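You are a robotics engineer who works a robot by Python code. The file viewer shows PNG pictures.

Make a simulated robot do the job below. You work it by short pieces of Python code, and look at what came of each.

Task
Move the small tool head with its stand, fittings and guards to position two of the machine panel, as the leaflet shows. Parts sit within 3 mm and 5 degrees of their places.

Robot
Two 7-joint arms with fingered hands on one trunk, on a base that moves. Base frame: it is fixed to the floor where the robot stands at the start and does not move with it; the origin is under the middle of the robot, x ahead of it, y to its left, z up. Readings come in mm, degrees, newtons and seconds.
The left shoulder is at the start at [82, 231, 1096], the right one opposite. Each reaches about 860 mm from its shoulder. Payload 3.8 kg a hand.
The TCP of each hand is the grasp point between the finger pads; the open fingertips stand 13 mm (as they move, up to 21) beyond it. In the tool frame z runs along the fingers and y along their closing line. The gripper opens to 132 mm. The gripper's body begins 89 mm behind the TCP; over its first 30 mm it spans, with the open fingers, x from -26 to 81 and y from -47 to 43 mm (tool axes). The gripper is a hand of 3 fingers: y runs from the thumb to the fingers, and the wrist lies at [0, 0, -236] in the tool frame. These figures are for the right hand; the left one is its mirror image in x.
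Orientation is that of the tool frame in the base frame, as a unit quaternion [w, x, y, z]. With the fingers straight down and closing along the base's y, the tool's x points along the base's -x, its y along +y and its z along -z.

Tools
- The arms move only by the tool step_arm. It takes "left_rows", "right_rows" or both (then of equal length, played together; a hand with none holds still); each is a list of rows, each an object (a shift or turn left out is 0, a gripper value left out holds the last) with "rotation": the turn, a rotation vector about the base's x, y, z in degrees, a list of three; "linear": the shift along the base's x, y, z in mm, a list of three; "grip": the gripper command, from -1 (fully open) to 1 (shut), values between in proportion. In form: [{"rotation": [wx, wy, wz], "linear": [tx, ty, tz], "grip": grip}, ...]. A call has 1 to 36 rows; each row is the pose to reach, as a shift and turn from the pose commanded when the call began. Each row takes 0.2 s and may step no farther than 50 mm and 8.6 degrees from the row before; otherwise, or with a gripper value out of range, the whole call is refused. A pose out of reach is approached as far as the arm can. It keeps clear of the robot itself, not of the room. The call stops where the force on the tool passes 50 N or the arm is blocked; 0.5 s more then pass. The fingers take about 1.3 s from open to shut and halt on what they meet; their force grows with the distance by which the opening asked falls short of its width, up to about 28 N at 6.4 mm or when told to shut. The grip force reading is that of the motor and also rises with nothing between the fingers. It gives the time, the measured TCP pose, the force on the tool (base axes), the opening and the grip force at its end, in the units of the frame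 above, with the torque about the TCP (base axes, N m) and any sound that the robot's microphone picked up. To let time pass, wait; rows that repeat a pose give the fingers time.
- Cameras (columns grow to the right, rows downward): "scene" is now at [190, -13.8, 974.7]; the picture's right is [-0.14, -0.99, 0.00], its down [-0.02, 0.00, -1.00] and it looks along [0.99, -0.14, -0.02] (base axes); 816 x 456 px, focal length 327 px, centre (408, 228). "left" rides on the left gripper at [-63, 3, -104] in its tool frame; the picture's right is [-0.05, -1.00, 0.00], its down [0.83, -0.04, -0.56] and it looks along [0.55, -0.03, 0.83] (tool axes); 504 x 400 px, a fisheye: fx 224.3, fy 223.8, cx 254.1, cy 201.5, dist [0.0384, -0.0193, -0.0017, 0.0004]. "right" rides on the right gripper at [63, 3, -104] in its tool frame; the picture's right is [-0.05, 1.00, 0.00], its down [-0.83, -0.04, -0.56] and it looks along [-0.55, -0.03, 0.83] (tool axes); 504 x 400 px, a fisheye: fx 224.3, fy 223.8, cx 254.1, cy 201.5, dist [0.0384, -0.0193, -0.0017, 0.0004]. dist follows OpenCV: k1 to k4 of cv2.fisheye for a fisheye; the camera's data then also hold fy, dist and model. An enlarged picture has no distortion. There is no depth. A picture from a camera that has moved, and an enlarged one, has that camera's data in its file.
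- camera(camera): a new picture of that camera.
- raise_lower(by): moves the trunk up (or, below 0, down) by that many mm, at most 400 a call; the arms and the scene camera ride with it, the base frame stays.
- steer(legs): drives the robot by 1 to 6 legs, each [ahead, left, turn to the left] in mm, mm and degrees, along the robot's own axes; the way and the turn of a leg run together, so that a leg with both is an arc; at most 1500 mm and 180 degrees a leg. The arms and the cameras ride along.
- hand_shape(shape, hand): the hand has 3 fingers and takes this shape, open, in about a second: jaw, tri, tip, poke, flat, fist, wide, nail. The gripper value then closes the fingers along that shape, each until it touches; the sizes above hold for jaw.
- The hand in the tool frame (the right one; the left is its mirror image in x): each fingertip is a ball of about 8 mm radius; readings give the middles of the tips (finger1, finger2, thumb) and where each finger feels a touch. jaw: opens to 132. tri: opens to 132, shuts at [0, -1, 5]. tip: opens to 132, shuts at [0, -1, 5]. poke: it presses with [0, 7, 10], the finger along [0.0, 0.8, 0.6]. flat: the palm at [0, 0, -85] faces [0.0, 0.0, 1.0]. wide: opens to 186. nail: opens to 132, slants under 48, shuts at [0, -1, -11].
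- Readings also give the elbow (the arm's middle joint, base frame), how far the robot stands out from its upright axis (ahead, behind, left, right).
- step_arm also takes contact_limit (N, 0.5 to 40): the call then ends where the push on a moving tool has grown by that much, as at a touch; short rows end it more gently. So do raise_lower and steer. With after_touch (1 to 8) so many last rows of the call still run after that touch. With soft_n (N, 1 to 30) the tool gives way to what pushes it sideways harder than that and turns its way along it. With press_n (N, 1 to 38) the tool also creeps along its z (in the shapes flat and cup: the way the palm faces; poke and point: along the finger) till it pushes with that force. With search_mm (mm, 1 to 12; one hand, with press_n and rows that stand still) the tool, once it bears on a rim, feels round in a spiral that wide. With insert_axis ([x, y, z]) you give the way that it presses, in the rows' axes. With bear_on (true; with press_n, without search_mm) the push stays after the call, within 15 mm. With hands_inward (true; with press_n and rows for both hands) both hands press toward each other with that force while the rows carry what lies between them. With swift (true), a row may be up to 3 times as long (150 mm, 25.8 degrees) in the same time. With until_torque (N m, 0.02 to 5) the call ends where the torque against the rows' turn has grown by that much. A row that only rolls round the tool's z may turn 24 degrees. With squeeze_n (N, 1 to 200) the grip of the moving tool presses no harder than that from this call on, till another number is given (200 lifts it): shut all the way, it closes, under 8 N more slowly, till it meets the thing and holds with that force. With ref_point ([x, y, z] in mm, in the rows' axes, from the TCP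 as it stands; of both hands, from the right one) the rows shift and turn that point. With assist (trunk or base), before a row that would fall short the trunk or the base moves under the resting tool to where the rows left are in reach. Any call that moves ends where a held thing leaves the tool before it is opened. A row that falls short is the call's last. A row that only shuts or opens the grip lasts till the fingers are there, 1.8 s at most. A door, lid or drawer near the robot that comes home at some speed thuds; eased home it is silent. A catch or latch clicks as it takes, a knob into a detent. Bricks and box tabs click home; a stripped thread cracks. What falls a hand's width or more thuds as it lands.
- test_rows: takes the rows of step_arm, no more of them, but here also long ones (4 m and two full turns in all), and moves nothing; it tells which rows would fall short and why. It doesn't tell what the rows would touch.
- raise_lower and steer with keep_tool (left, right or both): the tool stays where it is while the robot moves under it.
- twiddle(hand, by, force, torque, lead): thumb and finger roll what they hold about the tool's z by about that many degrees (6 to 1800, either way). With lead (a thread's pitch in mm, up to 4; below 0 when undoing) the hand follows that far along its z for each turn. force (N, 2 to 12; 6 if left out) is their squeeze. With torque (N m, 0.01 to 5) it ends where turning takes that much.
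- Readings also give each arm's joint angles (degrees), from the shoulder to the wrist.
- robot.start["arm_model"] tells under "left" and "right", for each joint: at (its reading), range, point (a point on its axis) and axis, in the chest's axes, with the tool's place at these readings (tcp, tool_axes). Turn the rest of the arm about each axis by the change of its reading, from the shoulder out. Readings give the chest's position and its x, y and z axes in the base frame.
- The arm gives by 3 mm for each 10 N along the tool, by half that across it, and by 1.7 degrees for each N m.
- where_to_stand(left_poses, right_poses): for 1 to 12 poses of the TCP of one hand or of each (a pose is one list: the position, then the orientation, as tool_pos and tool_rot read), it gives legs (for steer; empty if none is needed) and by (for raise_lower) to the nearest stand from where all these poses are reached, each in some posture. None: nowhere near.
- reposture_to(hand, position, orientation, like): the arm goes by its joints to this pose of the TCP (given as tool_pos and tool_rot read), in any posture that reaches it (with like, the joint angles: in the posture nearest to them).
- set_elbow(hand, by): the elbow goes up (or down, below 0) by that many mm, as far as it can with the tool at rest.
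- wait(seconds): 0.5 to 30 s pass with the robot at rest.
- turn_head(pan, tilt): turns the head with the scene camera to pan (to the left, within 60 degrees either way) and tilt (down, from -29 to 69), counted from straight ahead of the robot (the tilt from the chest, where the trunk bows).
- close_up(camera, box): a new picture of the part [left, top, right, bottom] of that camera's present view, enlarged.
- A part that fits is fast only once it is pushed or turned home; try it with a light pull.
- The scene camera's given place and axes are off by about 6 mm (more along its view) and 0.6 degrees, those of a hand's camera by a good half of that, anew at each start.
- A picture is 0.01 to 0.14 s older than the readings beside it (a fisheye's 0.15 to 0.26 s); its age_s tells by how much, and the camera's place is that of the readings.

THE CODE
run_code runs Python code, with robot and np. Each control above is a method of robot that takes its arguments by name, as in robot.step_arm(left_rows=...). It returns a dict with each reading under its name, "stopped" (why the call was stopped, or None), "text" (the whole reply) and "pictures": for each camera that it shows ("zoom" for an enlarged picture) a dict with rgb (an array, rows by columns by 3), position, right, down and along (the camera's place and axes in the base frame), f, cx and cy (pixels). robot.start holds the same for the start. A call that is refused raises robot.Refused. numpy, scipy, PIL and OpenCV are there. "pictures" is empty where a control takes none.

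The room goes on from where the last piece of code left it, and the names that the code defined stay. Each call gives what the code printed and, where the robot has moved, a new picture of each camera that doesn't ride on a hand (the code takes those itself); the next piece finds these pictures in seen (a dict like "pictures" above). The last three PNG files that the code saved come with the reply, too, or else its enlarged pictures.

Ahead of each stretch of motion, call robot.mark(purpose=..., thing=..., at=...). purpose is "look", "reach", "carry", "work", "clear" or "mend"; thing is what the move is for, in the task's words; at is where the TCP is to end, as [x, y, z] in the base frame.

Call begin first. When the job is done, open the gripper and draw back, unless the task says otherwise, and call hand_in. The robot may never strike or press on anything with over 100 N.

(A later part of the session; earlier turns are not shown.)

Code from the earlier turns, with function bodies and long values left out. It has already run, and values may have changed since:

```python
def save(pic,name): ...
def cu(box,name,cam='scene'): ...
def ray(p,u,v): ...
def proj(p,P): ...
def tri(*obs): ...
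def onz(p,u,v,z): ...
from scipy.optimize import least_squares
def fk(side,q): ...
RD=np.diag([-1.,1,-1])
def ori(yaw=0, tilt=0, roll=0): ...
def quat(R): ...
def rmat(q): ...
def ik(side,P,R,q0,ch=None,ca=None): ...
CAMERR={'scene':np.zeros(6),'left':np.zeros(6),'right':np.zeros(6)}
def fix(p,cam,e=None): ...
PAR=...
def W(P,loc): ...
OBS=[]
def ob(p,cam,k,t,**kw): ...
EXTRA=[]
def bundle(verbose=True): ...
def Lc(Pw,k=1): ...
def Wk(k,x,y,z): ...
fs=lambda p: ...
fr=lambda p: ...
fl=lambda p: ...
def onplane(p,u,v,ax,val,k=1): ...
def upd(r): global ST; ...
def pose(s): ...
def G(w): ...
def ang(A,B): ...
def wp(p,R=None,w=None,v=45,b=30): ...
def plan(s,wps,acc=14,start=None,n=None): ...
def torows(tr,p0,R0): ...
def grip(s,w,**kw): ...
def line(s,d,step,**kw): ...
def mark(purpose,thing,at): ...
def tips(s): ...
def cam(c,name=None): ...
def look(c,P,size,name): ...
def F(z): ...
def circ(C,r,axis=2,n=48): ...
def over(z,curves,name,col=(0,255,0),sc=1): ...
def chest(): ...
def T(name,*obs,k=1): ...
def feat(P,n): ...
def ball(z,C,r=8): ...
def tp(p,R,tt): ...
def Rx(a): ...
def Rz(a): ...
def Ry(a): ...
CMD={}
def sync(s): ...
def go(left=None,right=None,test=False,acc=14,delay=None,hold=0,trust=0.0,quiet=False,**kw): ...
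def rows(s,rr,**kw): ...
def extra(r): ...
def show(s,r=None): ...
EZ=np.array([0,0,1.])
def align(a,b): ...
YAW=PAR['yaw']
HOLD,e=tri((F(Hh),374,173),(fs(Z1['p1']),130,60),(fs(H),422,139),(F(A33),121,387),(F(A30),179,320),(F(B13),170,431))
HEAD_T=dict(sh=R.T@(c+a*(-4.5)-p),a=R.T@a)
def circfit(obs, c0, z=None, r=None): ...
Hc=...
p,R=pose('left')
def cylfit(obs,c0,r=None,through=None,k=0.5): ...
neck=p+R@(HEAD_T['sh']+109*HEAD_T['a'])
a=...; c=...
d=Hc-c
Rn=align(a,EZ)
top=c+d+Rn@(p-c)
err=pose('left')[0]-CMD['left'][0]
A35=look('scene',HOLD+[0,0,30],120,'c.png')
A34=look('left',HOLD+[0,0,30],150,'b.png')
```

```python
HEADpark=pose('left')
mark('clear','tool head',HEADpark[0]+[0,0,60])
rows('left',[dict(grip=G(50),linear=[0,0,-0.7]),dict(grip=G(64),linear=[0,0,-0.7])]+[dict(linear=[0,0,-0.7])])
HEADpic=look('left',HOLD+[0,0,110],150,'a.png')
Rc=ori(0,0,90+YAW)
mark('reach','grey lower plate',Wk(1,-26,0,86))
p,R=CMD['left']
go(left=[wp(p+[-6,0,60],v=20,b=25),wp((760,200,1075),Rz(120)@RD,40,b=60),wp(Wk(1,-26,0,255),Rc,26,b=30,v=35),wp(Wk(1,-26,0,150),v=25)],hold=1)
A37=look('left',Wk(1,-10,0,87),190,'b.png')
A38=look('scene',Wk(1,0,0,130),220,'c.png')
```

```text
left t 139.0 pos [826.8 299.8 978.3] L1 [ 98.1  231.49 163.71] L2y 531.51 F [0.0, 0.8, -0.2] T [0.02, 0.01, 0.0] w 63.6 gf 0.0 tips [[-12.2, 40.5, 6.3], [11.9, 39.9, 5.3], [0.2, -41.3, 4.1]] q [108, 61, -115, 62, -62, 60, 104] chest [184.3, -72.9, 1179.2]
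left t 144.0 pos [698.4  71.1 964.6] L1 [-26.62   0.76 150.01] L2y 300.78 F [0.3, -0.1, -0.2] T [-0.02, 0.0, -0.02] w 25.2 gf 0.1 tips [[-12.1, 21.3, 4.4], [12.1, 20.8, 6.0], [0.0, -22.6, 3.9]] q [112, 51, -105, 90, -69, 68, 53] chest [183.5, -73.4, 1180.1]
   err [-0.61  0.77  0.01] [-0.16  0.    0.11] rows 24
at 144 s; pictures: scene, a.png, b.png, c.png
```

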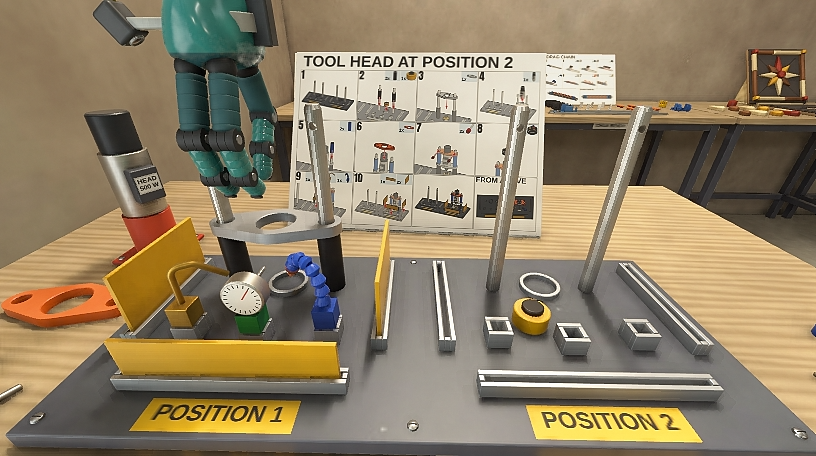

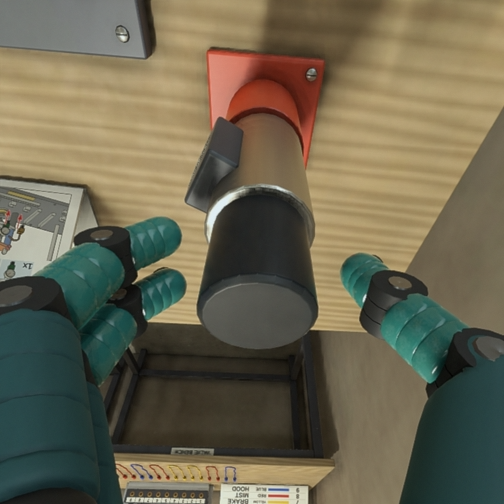

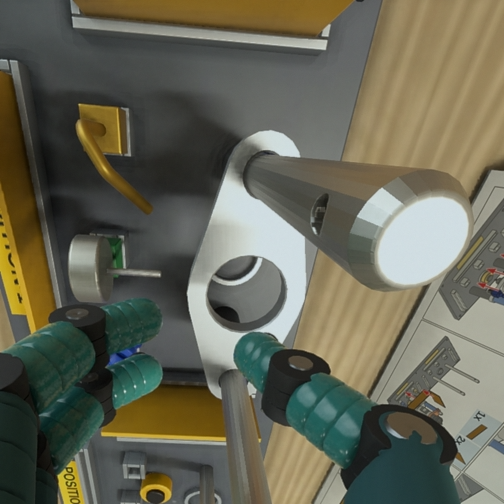

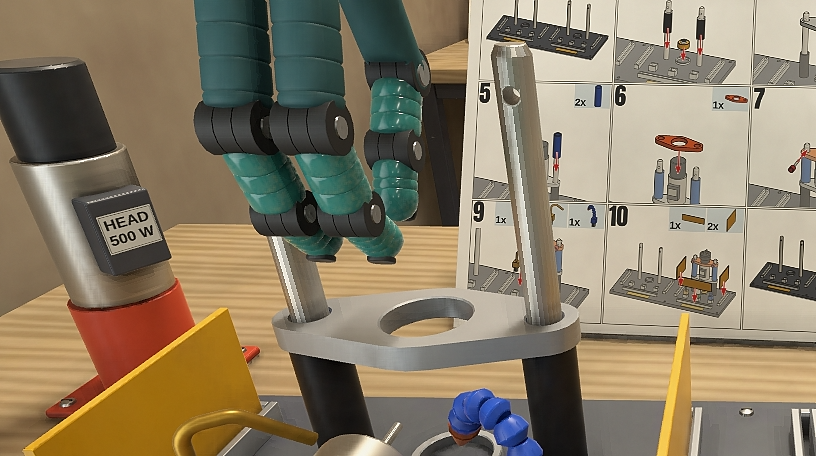

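```python
print([onplane(F(A37),u,v,2,87).round(1).tolist() for u,v in [(187,292),(206,293),(287,293),(306,280),(247,255),(247,332),(264,130)]])
print('col top',onplane(F(A37),421,240,2,207),'plate',onplane(F(A38),392,347,0,-31),onplane(F(A38),396,370,0,-31))
go(left=[wp(Wk(1,-25,-0.3,100),v=14,b=0),wp(Wk(1,-25,-0.3,86),v=5)],contact_limit=5,hold=1)
print([Lc(t) for t in tips('left')])
A39=look('left',Wk(1,-20,0,87),110,'b.png')
A40=look('scene',Wk(1,0,0,140),220,'c.png')
```

```text
[[-31.9, 2.2, 87.0], [-22.1, 2.3, 87.0], [19.6, 5.0, 87.0], [27.7, 12.3, 87.0], [-3.8, 22.6, 87.0], [2.3, -18.7, 87.0], [-4.3, 71.6, 87.0]]
col top [ -2.9   56.27 207.  ] plate [-31.     3.47  87.36] [-31.     4.11  75.83]
left t 147.0 pos [701.3  70.7 900.8] L1 [-23.71   0.41  86.21] L2y 300.43 F [0.3, -0.2, 0.5] T [0.0, 0.01, 0.0] w 25.2 gf 0.0 tips [[-12.1, 21.3, 4.4], [12.1, 20.8, 6.0], [0.0, -22.6, 3.9]] q [107, 48, -108, 89, -72, 62, 54] chest [184.5, -72.3, 1177.8]
   err [1.3  0.68 0.21] [-0.16  0.    0.11] rows 9
[array([-45.04,  12.45,  81.77]), array([-44.49, -11.75,  80.24]), array([-1.11,  0.44, 82.31])]
at 147 s; pictures: scene, b.png, c.png
```

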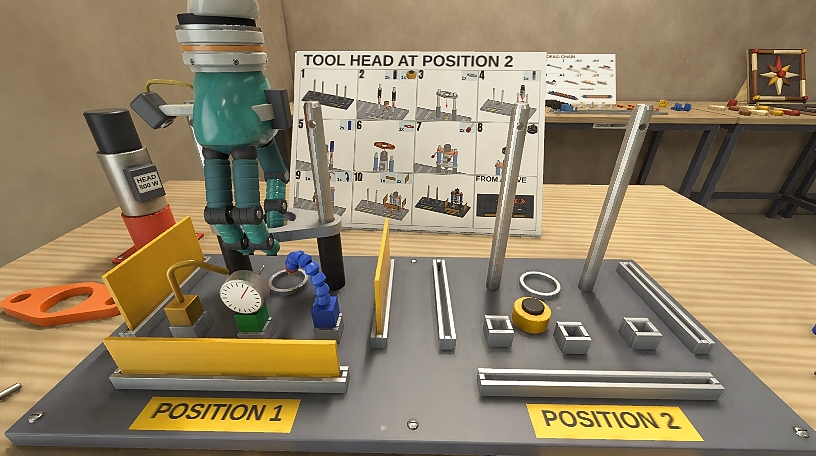

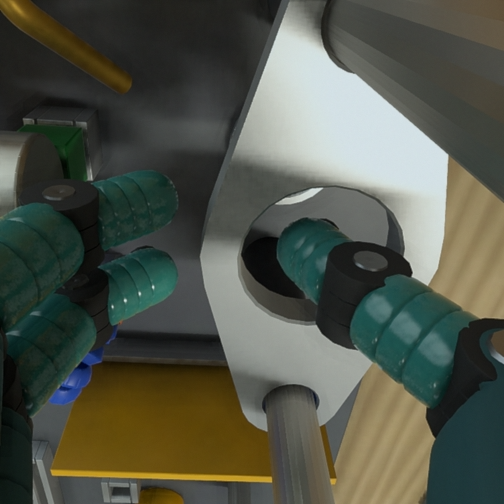

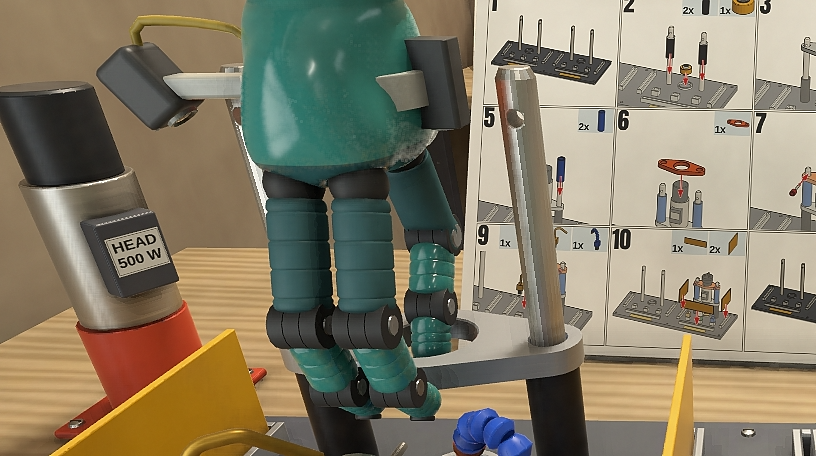

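```python
rows('left',[dict(grip=1,linear=[-1,0,0])]+[dict(linear=[-1,0,0])]*3,squeeze_n=200)
GRg=pose('left');print([Lc(t) for t in tips('left')])
A41=look('left',Wk(1,-10,0,87),150,'a.png')
mark('carry','grey lower plate',Wk(2,-25,0,86))
go(left=[wp(CMD['left'][0]+[0,0,25],v=4)],contact_limit=10)
A42=look('left',Wk(1,-10,0,112),150,'b.png')
A43=look('scene',Wk(1,0,0,110),120,'c.png')
```

```text
> left_touch: [[-10.5, 3.8, 4.6], [11.3, 4.8, 6.0], [-0.1, -3.6, 4.5]]
left t 148.6 pos [700.6  71.5 899.4] L1 [-24.43   1.19  84.81] L2y 301.22 F [0.9, -0.8, 0.1] T [-0.02, 0.04, -0.05] w 1.6 gf 27.7 tips [[-12.1, 8.8, 4.7], [12.6, 10.5, 6.0], [-0.2, -9.7, 4.5]] q [107, 48, -108, 89, -72, 62, 54] chest [184.7, -72.2, 1177.8]
[array([-33.21,  13.28,  80.04]), array([-34.93, -11.42,  78.85]), array([-14.72,   1.37,  80.32])]
  > left_touch: [[-9.9, 4.0, 4.4], [11.1, 5.3, 6.2], [0.1, -4.0, 4.0]]
left t 150.4 pos [699.9  72.  924.2] L1 [-25.13   1.68 109.61] L2y 301.71 F [0.4, 0.3, -1.7] T [0.0, 0.02, 0.0] w 1.6 gf 28.0 tips [[-12.1, 8.8, 4.7], [12.6, 10.5, 6.0], [-0.2, -9.7, 4.5]] q [109, 49, -107, 90, -71, 64, 54] chest [184.6, -72.2, 1177.8]
   err [ 0.9   1.98 -1.39] [-0.24 -0.08 -0.05] rows 7
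at 150 s; pictures: scene, a.png, b.png, c.png
```

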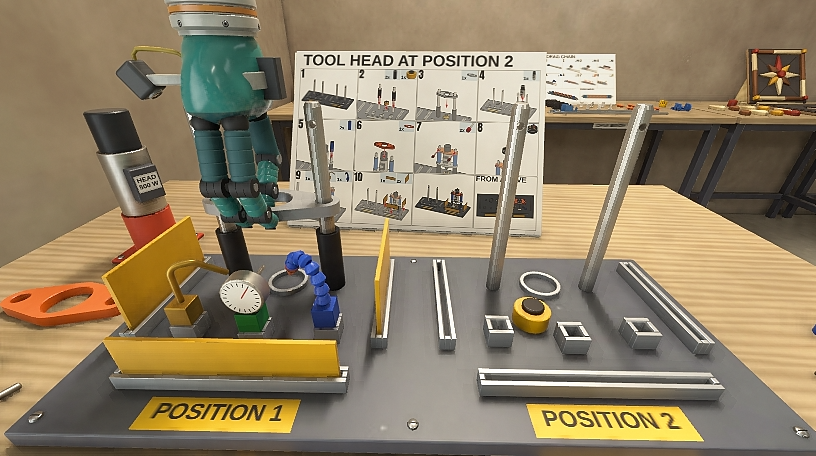

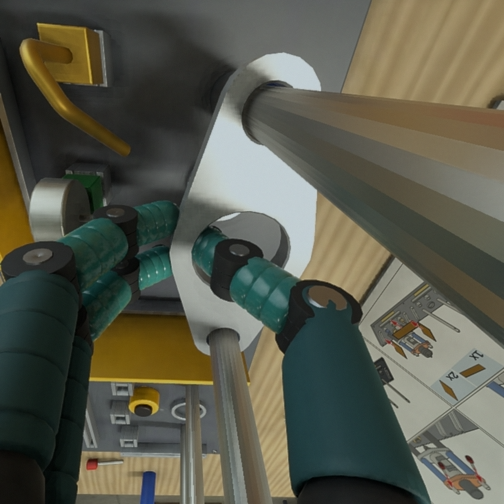

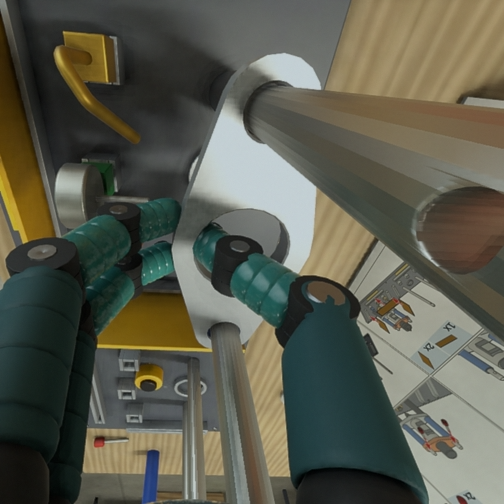

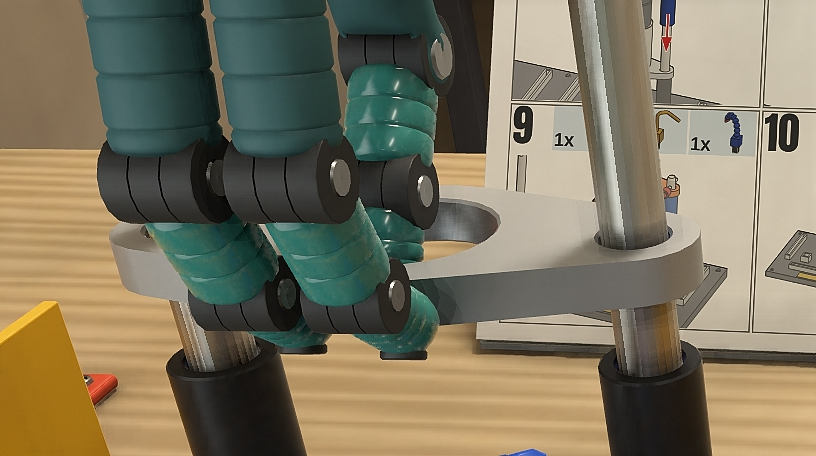

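```python
go(left=[wp(CMD['left'][0]+[0,-1,122],v=12)],hold=1)
A44=look('left',pose('left')[0]+[20,0,0],150,'b.png')
A45=look('scene',Wk(1,0,0,220),110,'c.png')
```

```text
> left_touch: [[-10.0, 3.8, 4.6], [10.9, 5.7, 6.0], [0.0, -3.8, 4.1]]
left t 153.2 pos [ 699.3   69.4 1048.3] L1 [-25.69  -0.93 233.71] L2y 299.10 F [-0.9, -0.1, -1.5] T [0.0, 0.03, 0.01] w 1.6 gf 27.7 tips [[-12.1, 8.8, 4.7], [12.6, 10.5, 6.0], [-0.2, -9.7, 4.5]] q [119, 54, -102, 88, -63, 78, 51] chest [184.6, -72.2, 1177.8]
   err [0.3  0.38 0.71] [-0.25 -0.24  0.11] rows 13
at 153 s; pictures: scene, b.png, c.png
```

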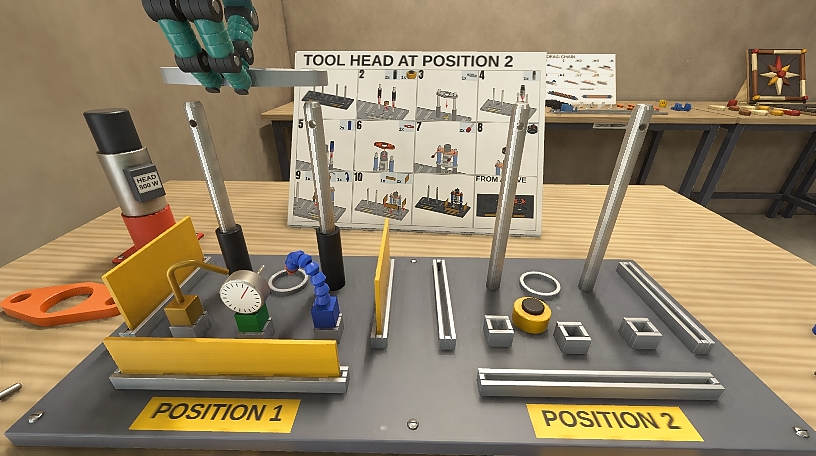

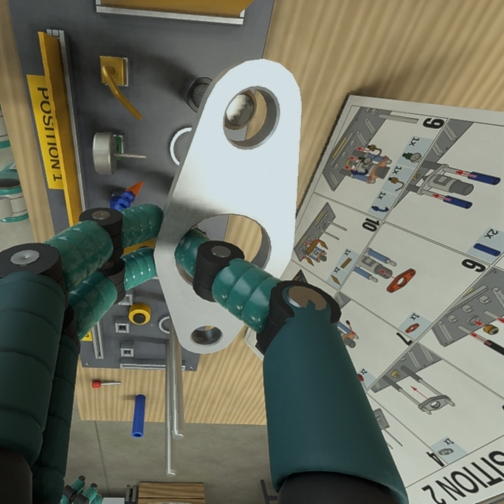

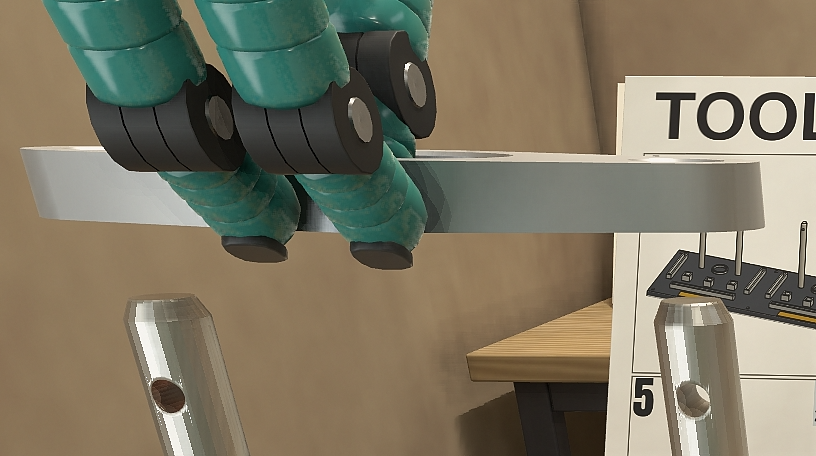

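```python
GRref=(A44,A45,pose('left'))
for uv in [(405,37),(446,37),(458,42),(466,126),(452,130),(424,130),(96,72),(158,129),(203,100)]:
    print(uv,[ (onplane(F(A40),*uv,0,-23.7+dx)-[-23.7,0.4,86.2]).round(0).tolist() for dx in (-20,-10,0,10,20)])
P1=look('scene',Wk(2,-40,20,10),90,'a.png')
P2=look('right',Wk(2,-40,20,10),150,'b.png')
cam('left','c.png');
```

```text
(405, 37) [[-20.0, -33.0, 135.0], [-10.0, -29.0, 134.0], [0.0, -24.0, 133.0], [10.0, -20.0, 132.0], [20.0, -16.0, 132.0]]
(446, 37) [[-20.0, -47.0, 135.0], [-10.0, -43.0, 134.0], [-0.0, -39.0, 133.0], [10.0, -35.0, 133.0], [20.0, -32.0, 132.0]]
(458, 42) [[-20.0, -50.0, 134.0], [-10.0, -47.0, 133.0], [0.0, -43.0, 132.0], [10.0, -40.0, 131.0], [20.0, -36.0, 130.0]]
(466, 126) [[-20.0, -49.0, 106.0], [-10.0, -45.0, 104.0], [0.0, -41.0, 102.0], [10.0, -38.0, 100.0], [20.0, -34.0, 98.0]]
(452, 130) [[-20.0, -43.0, 105.0], [-10.0, -40.0, 103.0], [0.0, -36.0, 101.0], [10.0, -32.0, 99.0], [20.0, -28.0, 97.0]]
(424, 130) [[-20.0, -33.0, 105.0], [-10.0, -29.0, 103.0], [0.0, -25.0, 101.0], [10.0, -21.0, 99.0], [20.0, -16.0, 97.0]]
(96, 72) [[-20.0, 77.0, 123.0], [-10.0, 85.0, 122.0], [0.0, 93.0, 121.0], [10.0, 102.0, 119.0], [20.0, 110.0, 118.0]]
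(158, 129) [[-20.0, 62.0, 104.0], [-10.0, 70.0, 102.0], [0.0, 78.0, 100.0], [10.0, 85.0, 98.0], [20.0, 93.0, 96.0]]
(203, 100) [[-20.0, 42.0, 114.0], [-10.0, 49.0, 113.0], [0.0, 57.0, 111.0], [10.0, 64.0, 109.0], [20.0, 71.0, 108.0]]
at 153 s; pictures: a.png, b.png, c.png
```

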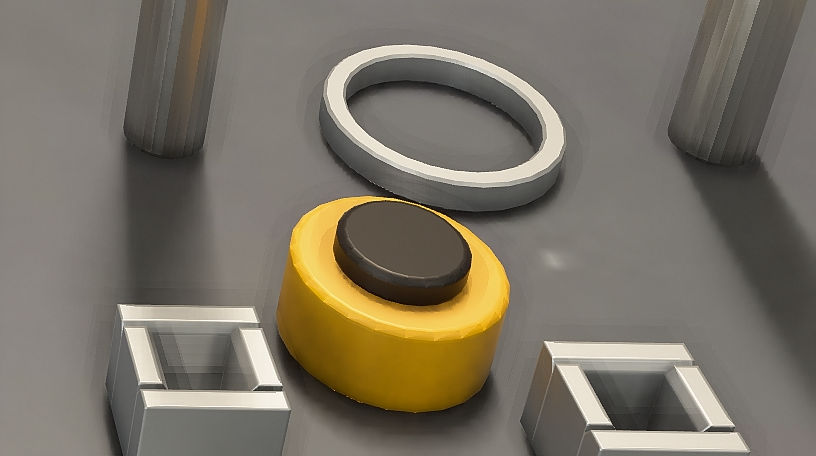

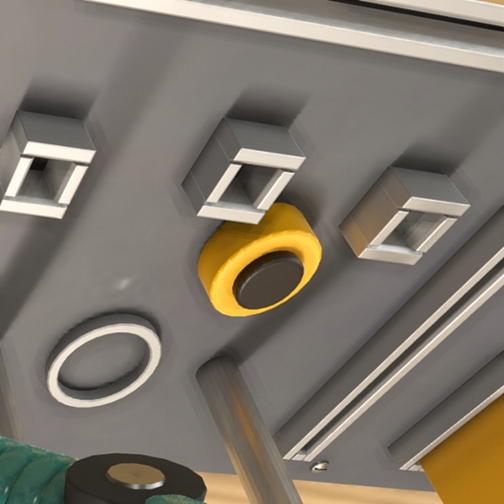

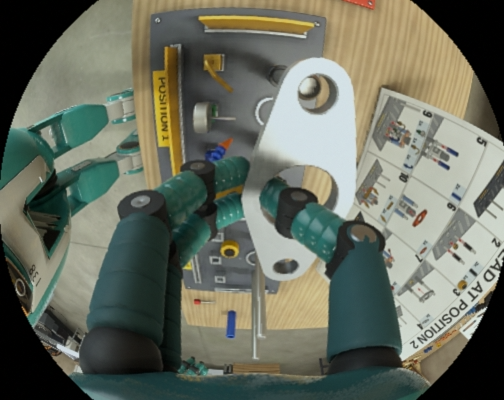

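```python
ob(P2,'right',2,'sockM',FR=(241,149),FL=(306,157),BR=(196,216),BL=(259,224)); ob(P2,'right',2,'sockL',FR=(408,197),FL=(471,204),BR=(355,258),BL=(414,265)); ob(P2,'right',2,'sockR',FL=(96,150),BL=(61,219)); ob(P2,'right',2,'ring',M=(104,365))
ob(P1,'scene',2,'sockL',BL=(118,304),BR=(255,307),FL=(144,406),FR=(291,409)); ob(P1,'scene',2,'sockM',BL=(545,341),BR=(685,344),FL=(599,451),FR=(749,453))
from scipy.sparse import lil_matrix
GRP={}
def gkey(p,cam): return (cam,)+tuple(np.round(p['position'],1))
def projN(p,Ps):
    q=Ps-p['position'];c=np.c_[q@p['right'],q@p['down'],q@p['along']]
    if p.get('dist') is not None: return np.array([proj(p,P) for P in Ps])
    return np.c_[p['cx']+p['f']*c[:,0]/c[:,2],p['cy']+p['f']*c[:,1]/c[:,2]]
def bundle(verbose=True,sp=0.4,sr=0.12):
    keys=list(PAR);cams=['scene','left','right'];gs=sorted({gkey(p,c) for p,c,_,_ in OBS});nk=len(keys)
    sig={'scene':[4,4,8,.4,.4,.4],'left':[2,2,3,.25,.25,.25],'right':[2,2,3,.25,.25,.25]}
    pics={}
    for i,(p,c,n,uv) in enumerate(OBS): pics.setdefault(id(p),(p,c,[]))[2].append(i)
    def un(x): return dict(zip(keys,x[:nk])),{c:x[nk+6*i:nk+6*i+6] for i,c in enumerate(cams)},{g:x[nk+18+6*i:nk+24+6*i] for i,g in enumerate(gs)}
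    UV=np.array([o[3] for o in OBS]);names=sorted({o[2] for o in OBS})
    def f(x):
        P,E,Gp=un(x);ft={n:feat(P,n) for n in names};res=np.zeros((len(OBS),2))
        for p,c,idx in pics.values(): res[idx]=projN(fix(p,c,E[c]+Gp[gkey(p,c)]),np.array([ft[OBS[i][2]] for i in idx]))-UV[idx]
        return np.concatenate([res.ravel()]+[E[c]/np.array(sig[c]) for c in cams]+[Gp[g]/np.array([sp]*3+[sr]*3) for g in gs]+[np.array(g(P,E)) for g in EXTRA])
    s=least_squares(f,np.r_[[PAR[k] for k in keys],np.concatenate([CAMERR[c] for c in cams]),np.concatenate([GRP.get(g,np.zeros(6)) for g in gs])],loss='soft_l1',f_scale=2,max_nfev=15,x_scale='jac')
    P,E,Gp=un(s.x);PAR.update(P);CAMERR.update(E);GRP.update(Gp)
    sd=np.sqrt(np.diag(np.linalg.inv(s.jac.T@s.jac)))
    print({k:(round(float(v),2),round(float(d),2)) for (k,v),d in list(zip(P.items(),sd))[:28 if verbose else 5]});print(E)
    rs=s.fun[:2*len(OBS)].reshape(-1,2);print('rms',np.sqrt((rs**2).mean()),'nuis rms',np.sqrt((np.array(list(Gp.values()))**2).mean(0)))
    if verbose:
        for (p,cam,n,uv),e in zip(OBS,rs):
            if np.linalg.norm(e)>3: print(cam,np.array(p['position']).round(0),n,e)
import time;t0=time.time();bundle();print(time.time()-t0)
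PUCK=circfit([(P1,[(291,243),(510,290),(405,335),(340,198),(460,331)],0),(P2,[(211,295),(321,252),(245,315),(250,238),(295,229)],0)],Wk(2,-57,29,17));print(Lc(PUCK,2))
PT=circfit([(P1,[(341,228),(467,253),(400,202),(410,278)],0),(P2,[(238,295),(303,268),(258,309),(280,254)],0)],Wk(2,-57,29,21));print(Lc(PT,2))
RG=circfit([(P1,[(324,92),(565,140),(410,44),(480,186)],0),(P1,[(345,97),(543,137),(415,57),(470,172)],1),(P2,[(48,378),(160,350),(115,323),(92,407)],0),(P2,[(58,377),(150,352),(113,332),(95,398)],1)],Wk(2,0,0,6));print(Lc(RG,2))
```

```text
{'x0': (722.49, 0.37), 'y0': (-79.73, 0.29), 'z0': (813.94, 0.7), 'yaw': (-0.9, 0.08), 'D': (299.94, 0.14), 'fx0': (-141.6, 0.25), 'fx1': (-127.29, 0.27), 'fl': (96.24, 0.13), 'hr': (13.79, 0.19), 'sx0': (-95.02, 0.26), 'sx1': (36.78, 0.36), 'sy': (118.11, 0.12), 'sw': (7.57, 0.1), 'ax': (-79.0, 0.22), 'ay': (68.08, 0.08), 'bx': (-86.19, 0.24), 'hs': (11.4, 0.03), 'hk': (17.88, 0.19), 'lx0': (-174.45, 0.27), 'lx1': (-148.44, 0.25), 'ly': (60.1, 0.08), 'cy': (55.02, 0.06), 'hc': (207.2, 0.22), 'hh': (188.54, 0.23), 'scx': (-167.07, 0.3), 'scx2': (52.25, 0.44), 'scy': (286.8, 0.27), 'hg': (6.23, 0.45)}
{'scene': array([ 0.39, -2.24,  6.37,  0.08,  0.03, -0.22]), 'left': array([-1.08, -1.52,  4.72,  0.16,  0.47, -0.3 ]), 'right': array([-3.74, -0.35,  1.11, -0.59,  0.11,  0.06])}
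rms 0.8739165611473594 nuis rms [0.19 0.29 0.16 0.07 0.06 0.07]
left [ 353.   96. 1434.] (2, 'label', 'FR') [-3.61 -0.47]
scene [ 401.  -73. 1058.] (1, 'front', 'FR') [-4.11 -0.92]
right [ 716.  -65. 1106.] (1, 'sockR', 'BR') [3.05 1.1 ]
right [ 501. -412. 1084.] (2, 'sockL', 'FR') [ 3.55 -0.19]
8.729008674621582
circle [ 664.12 -199.96  831.73   17.83] res [-0.1  0.1  0.4 -0.4 -0.3 -0.4  0.1  0.7  0.7 -0.5]
[-56.47  28.84  17.79]
circle [ 663.96 -199.75  837.02   10.49] res [-0.3 -0.2 -0.5 -0.2 -0.2 -0.1  1.   0.8]
[-56.64  29.05  23.08]
circle [ 720.42 -229.34  821.27   22.76   18.54] res [-0.2  0.1 -0.3  0.6  0.   0.4 -0.5  0.7 -0.3 -0.4 -0.3  1.1 -0.2 -0.1 -0.5  0.2]
[0.29 0.35 7.33]
at 153 s; pictures: none, as the robot has not moved
```

```python
EXTRA.append(lambda P,E:[(P['z0']-814.7)/0.5]);bundle(False)
YAW=PAR['yaw'];EX=np.array([np.cos(np.radians(YAW)),np.sin(np.radians(YAW)),0]);EY=np.array([-EX[1],EX[0],0])
Rp=ori(0,0,-118+YAW)
gP=Wk(2,-56.5,28.9,19.5)-1.5*Rp[:,1]
mark('reach','yellow puck',gP)
kw=dict(right=[wp(Wk(2,-120,-40,170),ori(0,5,-70),50,b=60),wp(gP+[-10,0,90],Rp,48,b=25,v=30),wp(gP+[0,0,30],v=18)],left=[wp(CMD['left'][0]+[-15,60,15],v=25,b=40),wp((670,270,1070),v=30)])
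go(**kw,test=True);go(**kw,hold=1)
P3=look('right',Wk(2,-50,25,15),110,'b.png')
P4=look('scene',Wk(2,-40,20,110),260,'a.png')
print([Lc(t,2) for t in tips('right')])
```

```text
{'x0': (722.49, 0.37), 'y0': (-79.67, 0.28), 'z0': (814.44, 0.42), 'yaw': (-0.9, 0.08), 'D': (299.94, 0.14)}
{'scene': array([ 0.3 , -2.7 ,  6.21,  0.07,  0.03, -0.22]), 'left': array([-1.04, -1.3 ,  4.33,  0.16,  0.46, -0.3 ]), 'right': array([-3.64, -0.04,  0.74, -0.59,  0.1 ,  0.06])}
rms 0.8749174186017799 nuis rms [0.2  0.29 0.15 0.07 0.06 0.07]
26 rows: every row is in reach
left fingertips at the last pose, as now bent (base frame): [[661.0, 283.0, 1065.0], [659.0, 259.0, 1064.0], [680.0, 271.0, 1066.0]]
right fingertips at the last pose, as now bent (base frame): [[695.0, -202.0, 858.0], [684.0, -223.0, 859.0], [636.0, -183.0, 859.0]]
  > left_touch: [[-9.8, 4.2, 5.1], [11.3, 4.6, 6.1], [-0.1, -3.9, 3.8]]
left t 158.7 pos [ 669.1  270.3 1071.8] L1 [-58.9  199.12 257.36] L2y 499.05 F [-0.2, -0.1, -0.8] T [-0.01, 0.05, -0.01] w 1.9 gf 28.8 tips [[-12.1, 8.8, 4.7], [12.8, 9.4, 6.0], [-0.2, -9.7, 4.5]] q [119, 80, -105, 93, -66, 84, 30] chest [184.8, -72.2, 1177.6]
   err [-0.9  0.3  1.8] [0.   0.   0.11] rows 27
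right t 158.7 pos [ 662.5 -197.3  862.2] L1 [ -58.12 -268.53   47.76] L2y 31.40 F [0.1, 0.3, -0.8] T [-0.02, 0.0, -0.01] w 49.2 gf 0.0 tips [[11.8, 31.1, 5.2], [-11.4, 31.9, 5.0], [0.3, -33.4, 4.6]] q [69, 42, -57, 96, 72, -95, 92] chest [184.8, -72.2, 1177.6]
   err [-0.27  1.8  -1.74] [-0.51 -0.04  0.24] rows 27
[array([-25.1 ,  27.32,  42.62]), array([-35.2 ,   6.42,  43.  ]), array([-87.54,  47.18,  43.  ])]
at 159 s; pictures: scene, b.png, a.png
```

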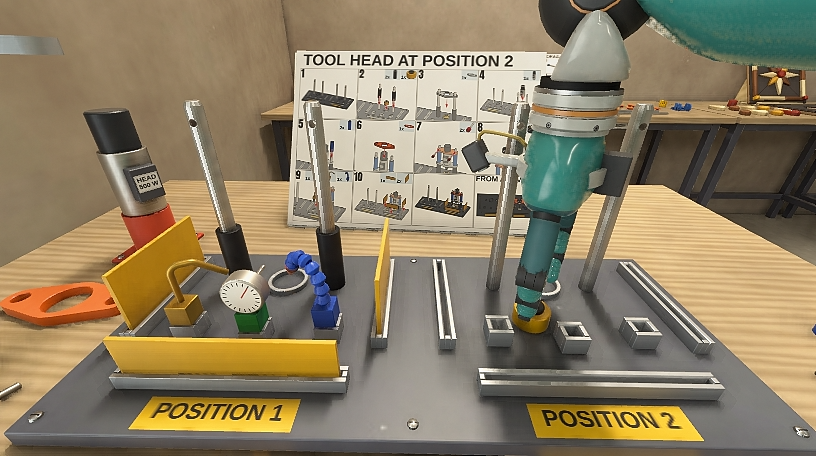

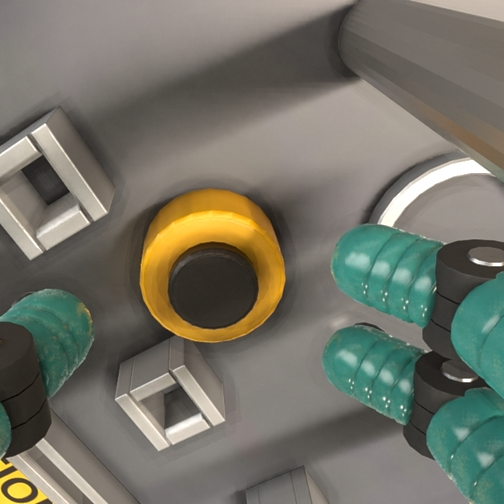

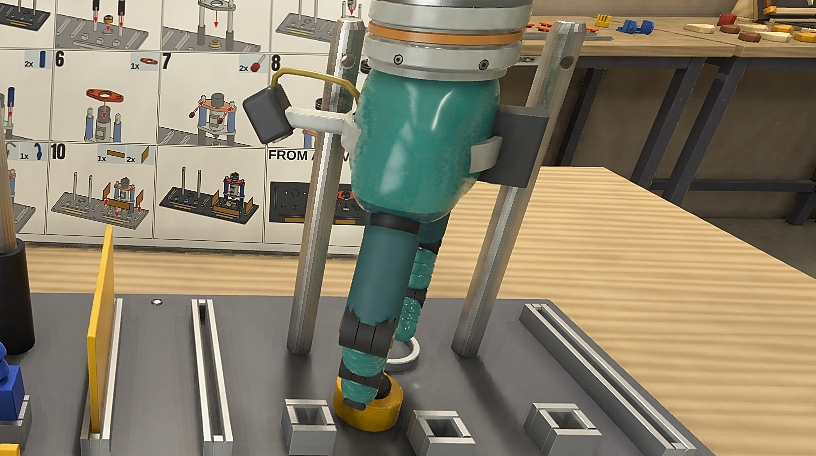

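```python
ob(P3,'right',2,'sockL',BL=(52,108),BR=(109,212),FR=(32,260)); ob(P3,'right',2,'sockM',BL=(169,369),FL=(114,401),FR=(162,451),BR=(221,422))
pc=circfit([(P3,[(141,277),(286,277),(213,342),(165,222),(262,222)],0)],Wk(2,-57,29,17.5),z=PAR['z0']+17.6);print(Lc(pc,2))
Rp=ori(0,0,-115+YAW)
gP=np.r_[pc[:2],PAR['z0']+19.5]-1.5*Rp[:,1]
go(right=[wp(gP+[0,-1.2,15],Rp,46,v=8,b=5),wp(gP+[0,-1.0,0.8],v=4)],contact_limit=4,hold=1)
print([Lc(t,2) for t in tips('right')])
P3=look('right',Wk(2,-50,25,15),110,'b.png')
```

```text
circle [ 664.27 -200.28  832.04   17.98] res [-0.4 -0.3  0.4  0.4  0.1]
[-56.31  28.45  17.6 ]
  > left_touch: [[-9.9, 4.7, 4.4], [10.6, 5.5, 6.4], [0.2, -3.8, 4.1]]
right t 160.7 pos [ 662.8 -200.3  834.6] L1 [ -57.77 -271.53   20.16] L2y 28.41 F [-0.3, 0.2, 0.8] T [-0.02, -0.03, -0.02] w 45.6 gf 0.0 tips [[12.5, 29.8, 4.6], [-12.0, 31.1, 5.6], [-0.5, -31.6, 3.7]] q [67, 41, -59, 94, 69, -92, 87] chest [184.8, -72.2, 1177.6]
   err [-0.12  0.32 -0.14] [-0.57  0.05  0.17] rows 8
[array([-25.48,  27.19,  15.55]), array([-34.59,   4.4 ,  14.79]), array([-86.67,  41.19,  16.35])]
at 161 s; pictures: scene, b.png
```

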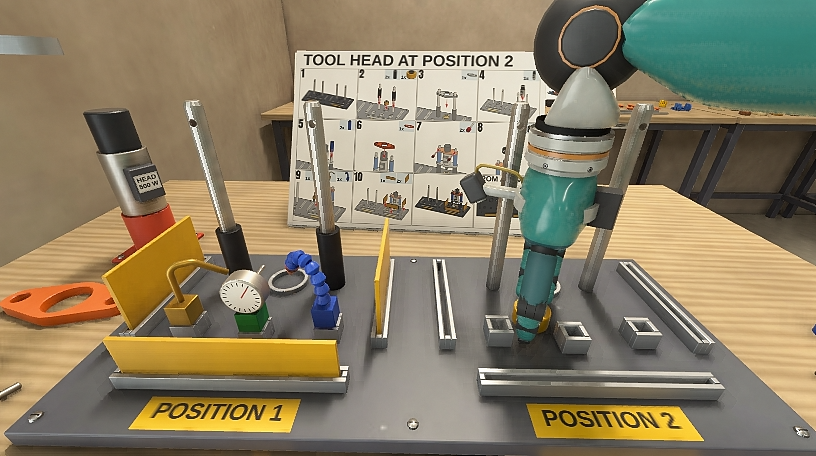

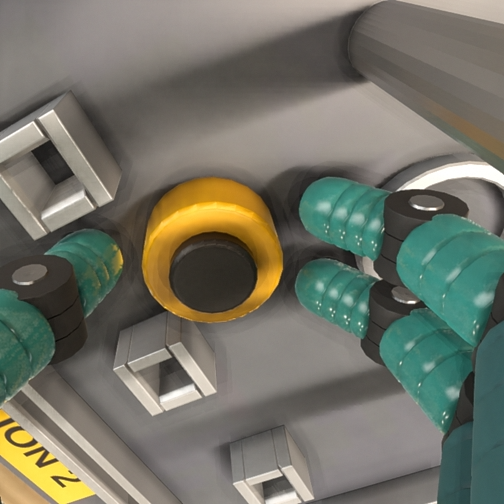

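```python
rows('right',[dict(grip=1)]*3,squeeze_n=15)
PUg=pose('right');P5=look('right',pose('right')[0],80,'a.png')
Rp2=ori(0,0,-130+YAW)
off=PUg[1].T@(np.r_[pc[:2],PUg[0][2]]-PUg[0])
tgt=Wk(2,0,0,20)-Rp2@off;print(off)
mark('carry','yellow puck',tgt)
p=CMD['right'][0]
kw=dict(right=[wp(p+[0,0,128],v=35,b=14),wp(tgt+[0,0,128],Rp2,v=30,b=14),wp(tgt+[0,0,80],v=25,b=0)])
go(**kw,test=True);go(**kw,hold=1)
P6=look('scene',Wk(2,0,0,160),260,'c.png')
P7=look('right',Wk(2,0,0,60),150,'b.png')
```

```text
> left_touch: [[-9.8, 4.2, 4.8], [10.6, 4.8, 5.1], [1.1, -4.3, 4.1]]
  > right_touch: [[8.6, 16.3, 4.3], [-9.1, 16.7, 4.7], [-0.4, -15.8, 3.7]]
right t 162.3 pos [ 662.9 -200.3  834.6] L1 [ -57.68 -271.52   20.16] L2y 28.41 F [-0.3, -0.3, -0.2] T [0.0, 0.0, 0.0] w 29.0 gf 10.3 tips [[11.7, 21.3, 5.7], [-12.2, 22.1, 5.4], [-0.4, -22.3, 3.5]] q [67, 41, -59, 94, 69, -92, 87] chest [184.9, -72.2, 1177.6]
[0.61 1.22 0.  ]
11 rows: every row is in reach
right fingertips at the last pose, as now bent (base frame): [[743.0, -233.0, 909.0], [728.0, -252.0, 909.0], [702.0, -213.0, 910.0]]
  > left_touch: [[-9.8, 3.6, 5.2], [11.2, 4.7, 6.1], [0.5, -3.0, 3.6]]
  > right_touch: [[9.1, 16.0, 4.6], [-8.4, 16.7, 4.5], [0.1, -15.6, 3.3]]
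right t 165.0 pos [ 718.7 -226.6  912.4] L1 [  -1.47 -296.94   97.96] L2y 3.00 F [-0.1, -0.7, -1.1] T [0.03, 0.0, -0.02] w 28.9 gf 15.0 tips [[11.7, 21.3, 5.7], [-12.2, 22.1, 5.4], [0.3, -22.3, 3.7]] q [77, 44, -58, 84, 78, -95, 93] chest [184.8, -72.2, 1177.7]
   err [-0.09  2.68 -2.04] [-0.3   0.11  0.04] rows 12
at 165 s; pictures: scene, a.png, c.png, b.png
```

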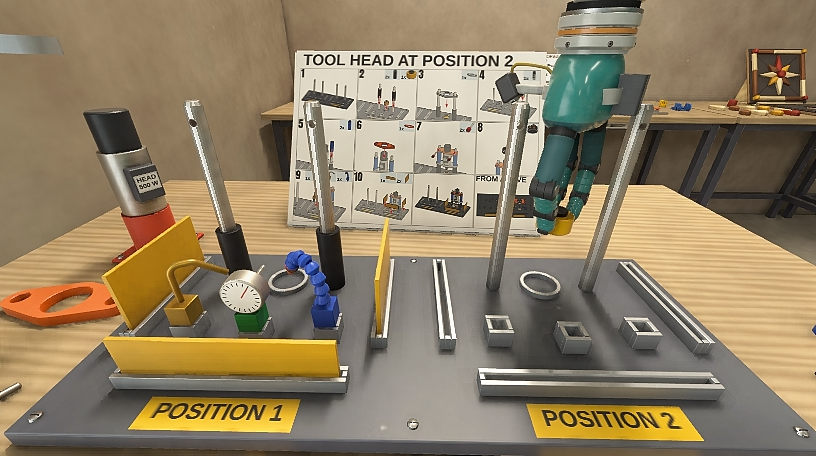

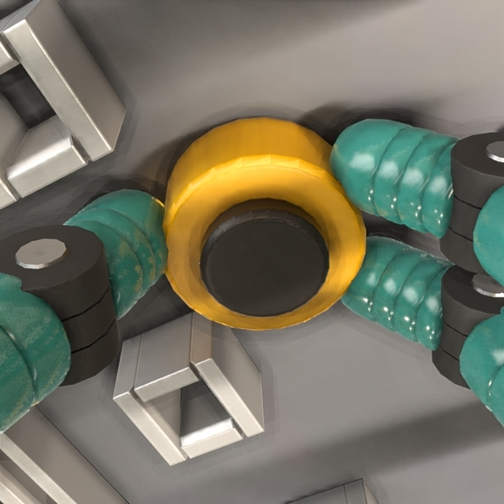

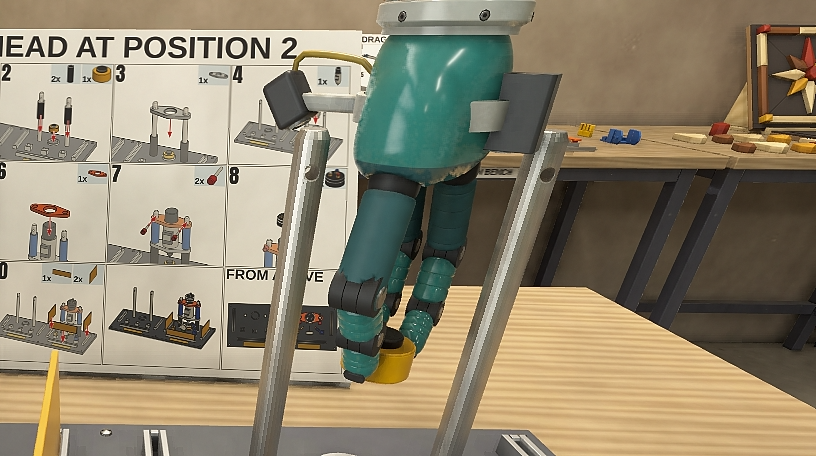

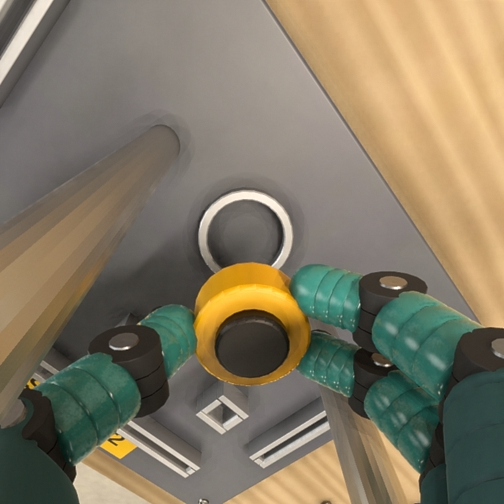

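```python
p,R=pose('right')
pc2=circfit([(P7,[(194,333),(310,333),(252,386),(215,296),(290,296)],0)],p,z=p[2]-2.6);print('puck in hand',pc2-p)
rg=circfit([(P7,[(198,236),(294,236),(246,190),(211,203),(282,203)],0),(P7,[(207,236),(285,236),(246,199)],1)],Wk(2,0,0,6.5),z=PAR['z0']+6.5);print(Lc(rg,2))
tgt=np.r_[(rg-(pc2-p))[:2],PAR['z0']+20]
go(right=[wp(tgt+[0,0,30],v=14,b=0),wp(tgt+[0,0,10],v=5)],contact_limit=4,hold=1)
P6=look('scene',Wk(2,0,0,15),70,'c.png')
P7=look('right',Wk(2,0,0,15),80,'b.png')
```

```text
circle [ 718.96 -231.57  909.8    18.  ] res [-0.3 -0.2  0.3  0.3  0.1]
puck in hand [ 0.26 -4.97 -2.6 ]
circle [ 720.29 -231.65  820.94   23.35   18.91] res [-0.1 -0.1 -0.5  0.4  0.3 -0.   0.   0. ]
[ 0.21 -2.03  6.5 ]
  > left_touch: [[-10.2, 5.1, 4.9], [10.9, 5.1, 5.5], [0.1, -3.7, 4.4]]
  > right_touch: [[8.6, 16.1, 5.7], [-8.8, 16.4, 4.8], [0.3, -16.1, 4.0]]
right t 168.2 pos [ 719.9 -226.1  843.7] L1 [  -0.27 -296.42   29.26] L2y 3.51 F [-0.5, 0.4, -0.3] T [0.04, 0.01, 0.06] w 28.9 gf 15.5 tips [[11.7, 21.3, 5.7], [-12.2, 22.1, 5.4], [0.3, -22.3, 3.7]] q [72, 41, -60, 80, 73, -89, 92] chest [184.8, -72.2, 1177.6]
   err [-0.13  0.58 -0.74] [-0.35  0.22  0.09] rows 10
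at 168 s; pictures: scene, c.png, b.png
```

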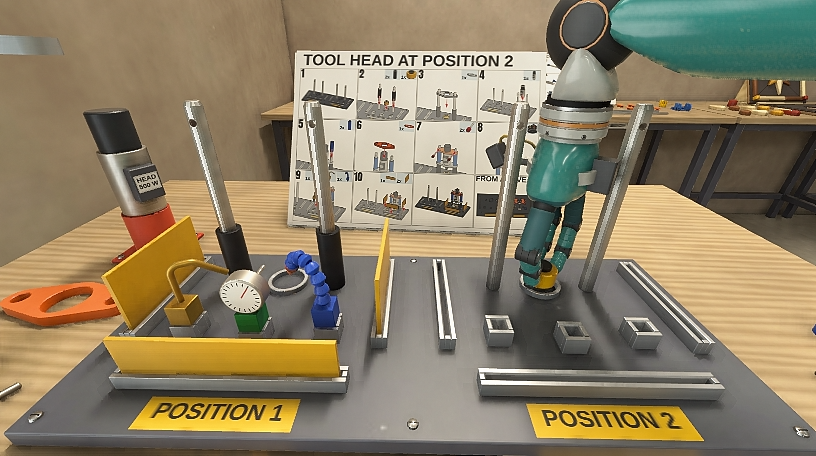

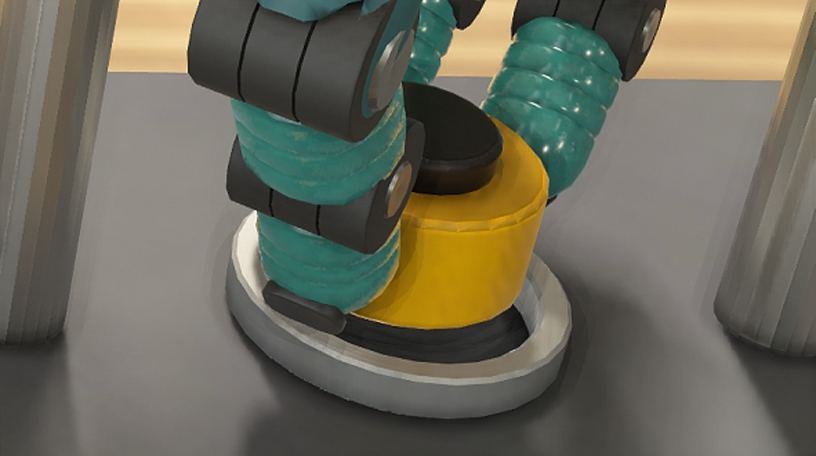

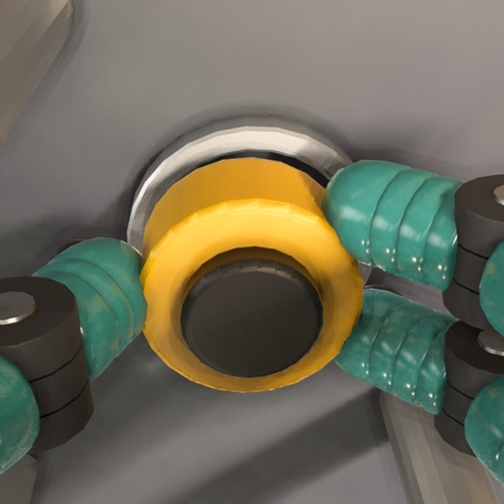

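```python
p,R=pose('right')
a=circfit([(P7,[(141,300),(363,300),(250,393),(250,203),(170,228),(330,228),(170,362),(335,360)],0),(P6,[(549,190),(470,226),(420,226),(520,213)],0)],p+[0,0,-3]);print('top',a-p,Lc(a,2))
b=circfit([(P7,[(250,158),(180,179),(310,176)],0),(P6,[(440,329),(380,320),(500,315),(521,292)],0)],p+[0,0,-20],r=[17.9]);print('bottom',b-p,Lc(b,2))
rg=circfit([(P7,[(250,128),(130,235),(170,160),(330,156)],0),(P7,[(250,150),(200,162),(300,163)],1),(P6,[(232,255),(571,310),(440,384),(300,345),(540,362)],0),(P6,[(440,363),(528,335),(370,353)],1)],Wk(2,0,0,6.5));print('ring',Lc(rg,2))
over(P6,[circ(a,17.9),circ(b,17.9),circ(rg,23),circ(rg,19)],'c.png')
over(P7,[circ(a,17.9),circ(b,17.9),circ(rg,23),circ(rg,19)],'b.png',sc=1.5)
```

```text
circle [ 720.62 -228.85  843.48   17.39] res [-0.4  0.1  0.5 -0.4  0.4 -0.2 -0.1  0.5 -0.8  0.3  1.1 -0.5]
top [ 0.72 -2.75 -0.22] [ 0.48  0.78 29.04]
circle [ 719.9  -228.17  827.14   17.73] res [-0.5 -0.7  0.2  0.4  0.4 -0.2 -0.9]
bottom [  0.    -2.07 -16.56] [-0.24  1.45 12.7 ]
circle [ 719.82 -230.12  820.29   21.71   17.38] res [-0.5 -0.6 -1.1 -0.4 -0.  -0.   0.   1.7  0.7 -0.   1.  -0.5 -0.2 -0.   0.3]
ring [-0.29 -0.51  5.86]
at 168 s; pictures: c.png, b.png
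```

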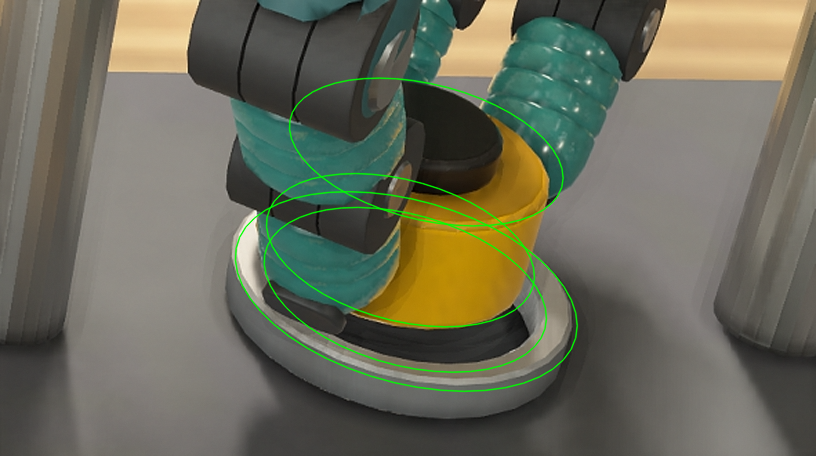

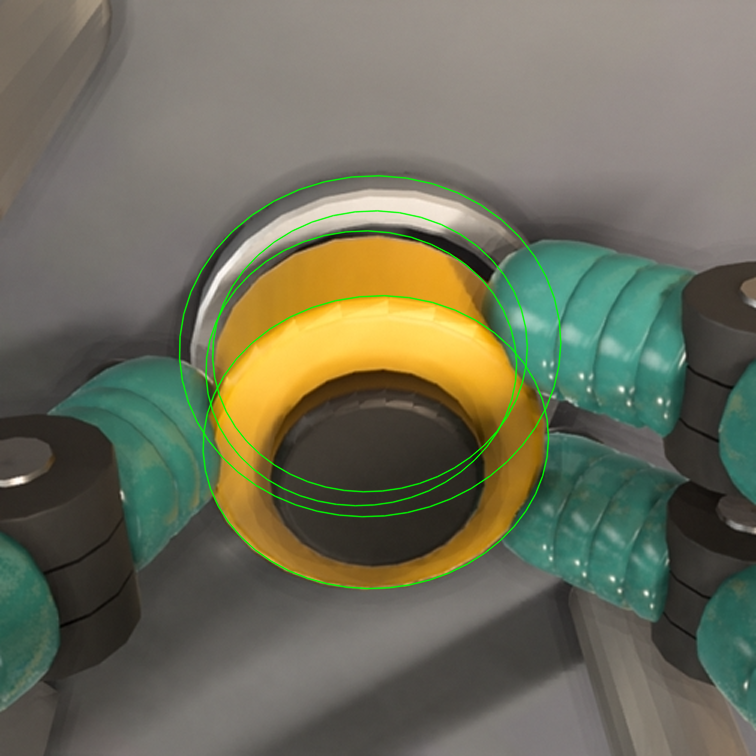

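```python
p=CMD['right'][0]
go(right=[wp(p+[0,-1.5,-3],v=2,b=0),wp(p+[0,-1.5,-15],v=1.5)],contact_limit=3)
P6=look('scene',Wk(2,0,0,15),70,'c.png')
P7=look('right',Wk(2,0,0,15),80,'b.png')
```

```text
> left_touch: [[-9.8, 4.4, 4.8], [11.5, 5.4, 5.8], [0.6, -4.3, 4.1]]
  > right_touch: [[9.6, 16.4, 4.8], [-8.6, 15.4, 4.7], [-0.5, -16.1, 4.4]]
  > stopped in row 5 (right hand): the force on the tool changed by as much as was asked; the commanded pose now lies on the row's line, as far along as the tool got
  STOPPED
right t 169.7 pos [ 719.3 -228.1  838.4] L1 [  -0.84 -298.43   23.96] L2y 1.50 F [-1.4, -1.1, 1.2] T [0.01, -0.01, 0.0] w 29.0 gf 14.6 tips [[11.7, 21.3, 5.7], [-12.2, 22.1, 5.4], [0.3, -22.3, 3.7]] q [71, 41, -60, 80, 73, -89, 91] chest [184.7, -72.3, 1177.6]
   err [-0.73  0.08  8.96] [-0.3   0.11  0.09] rows 10
at 170 s; pictures: scene, c.png, b.png
```

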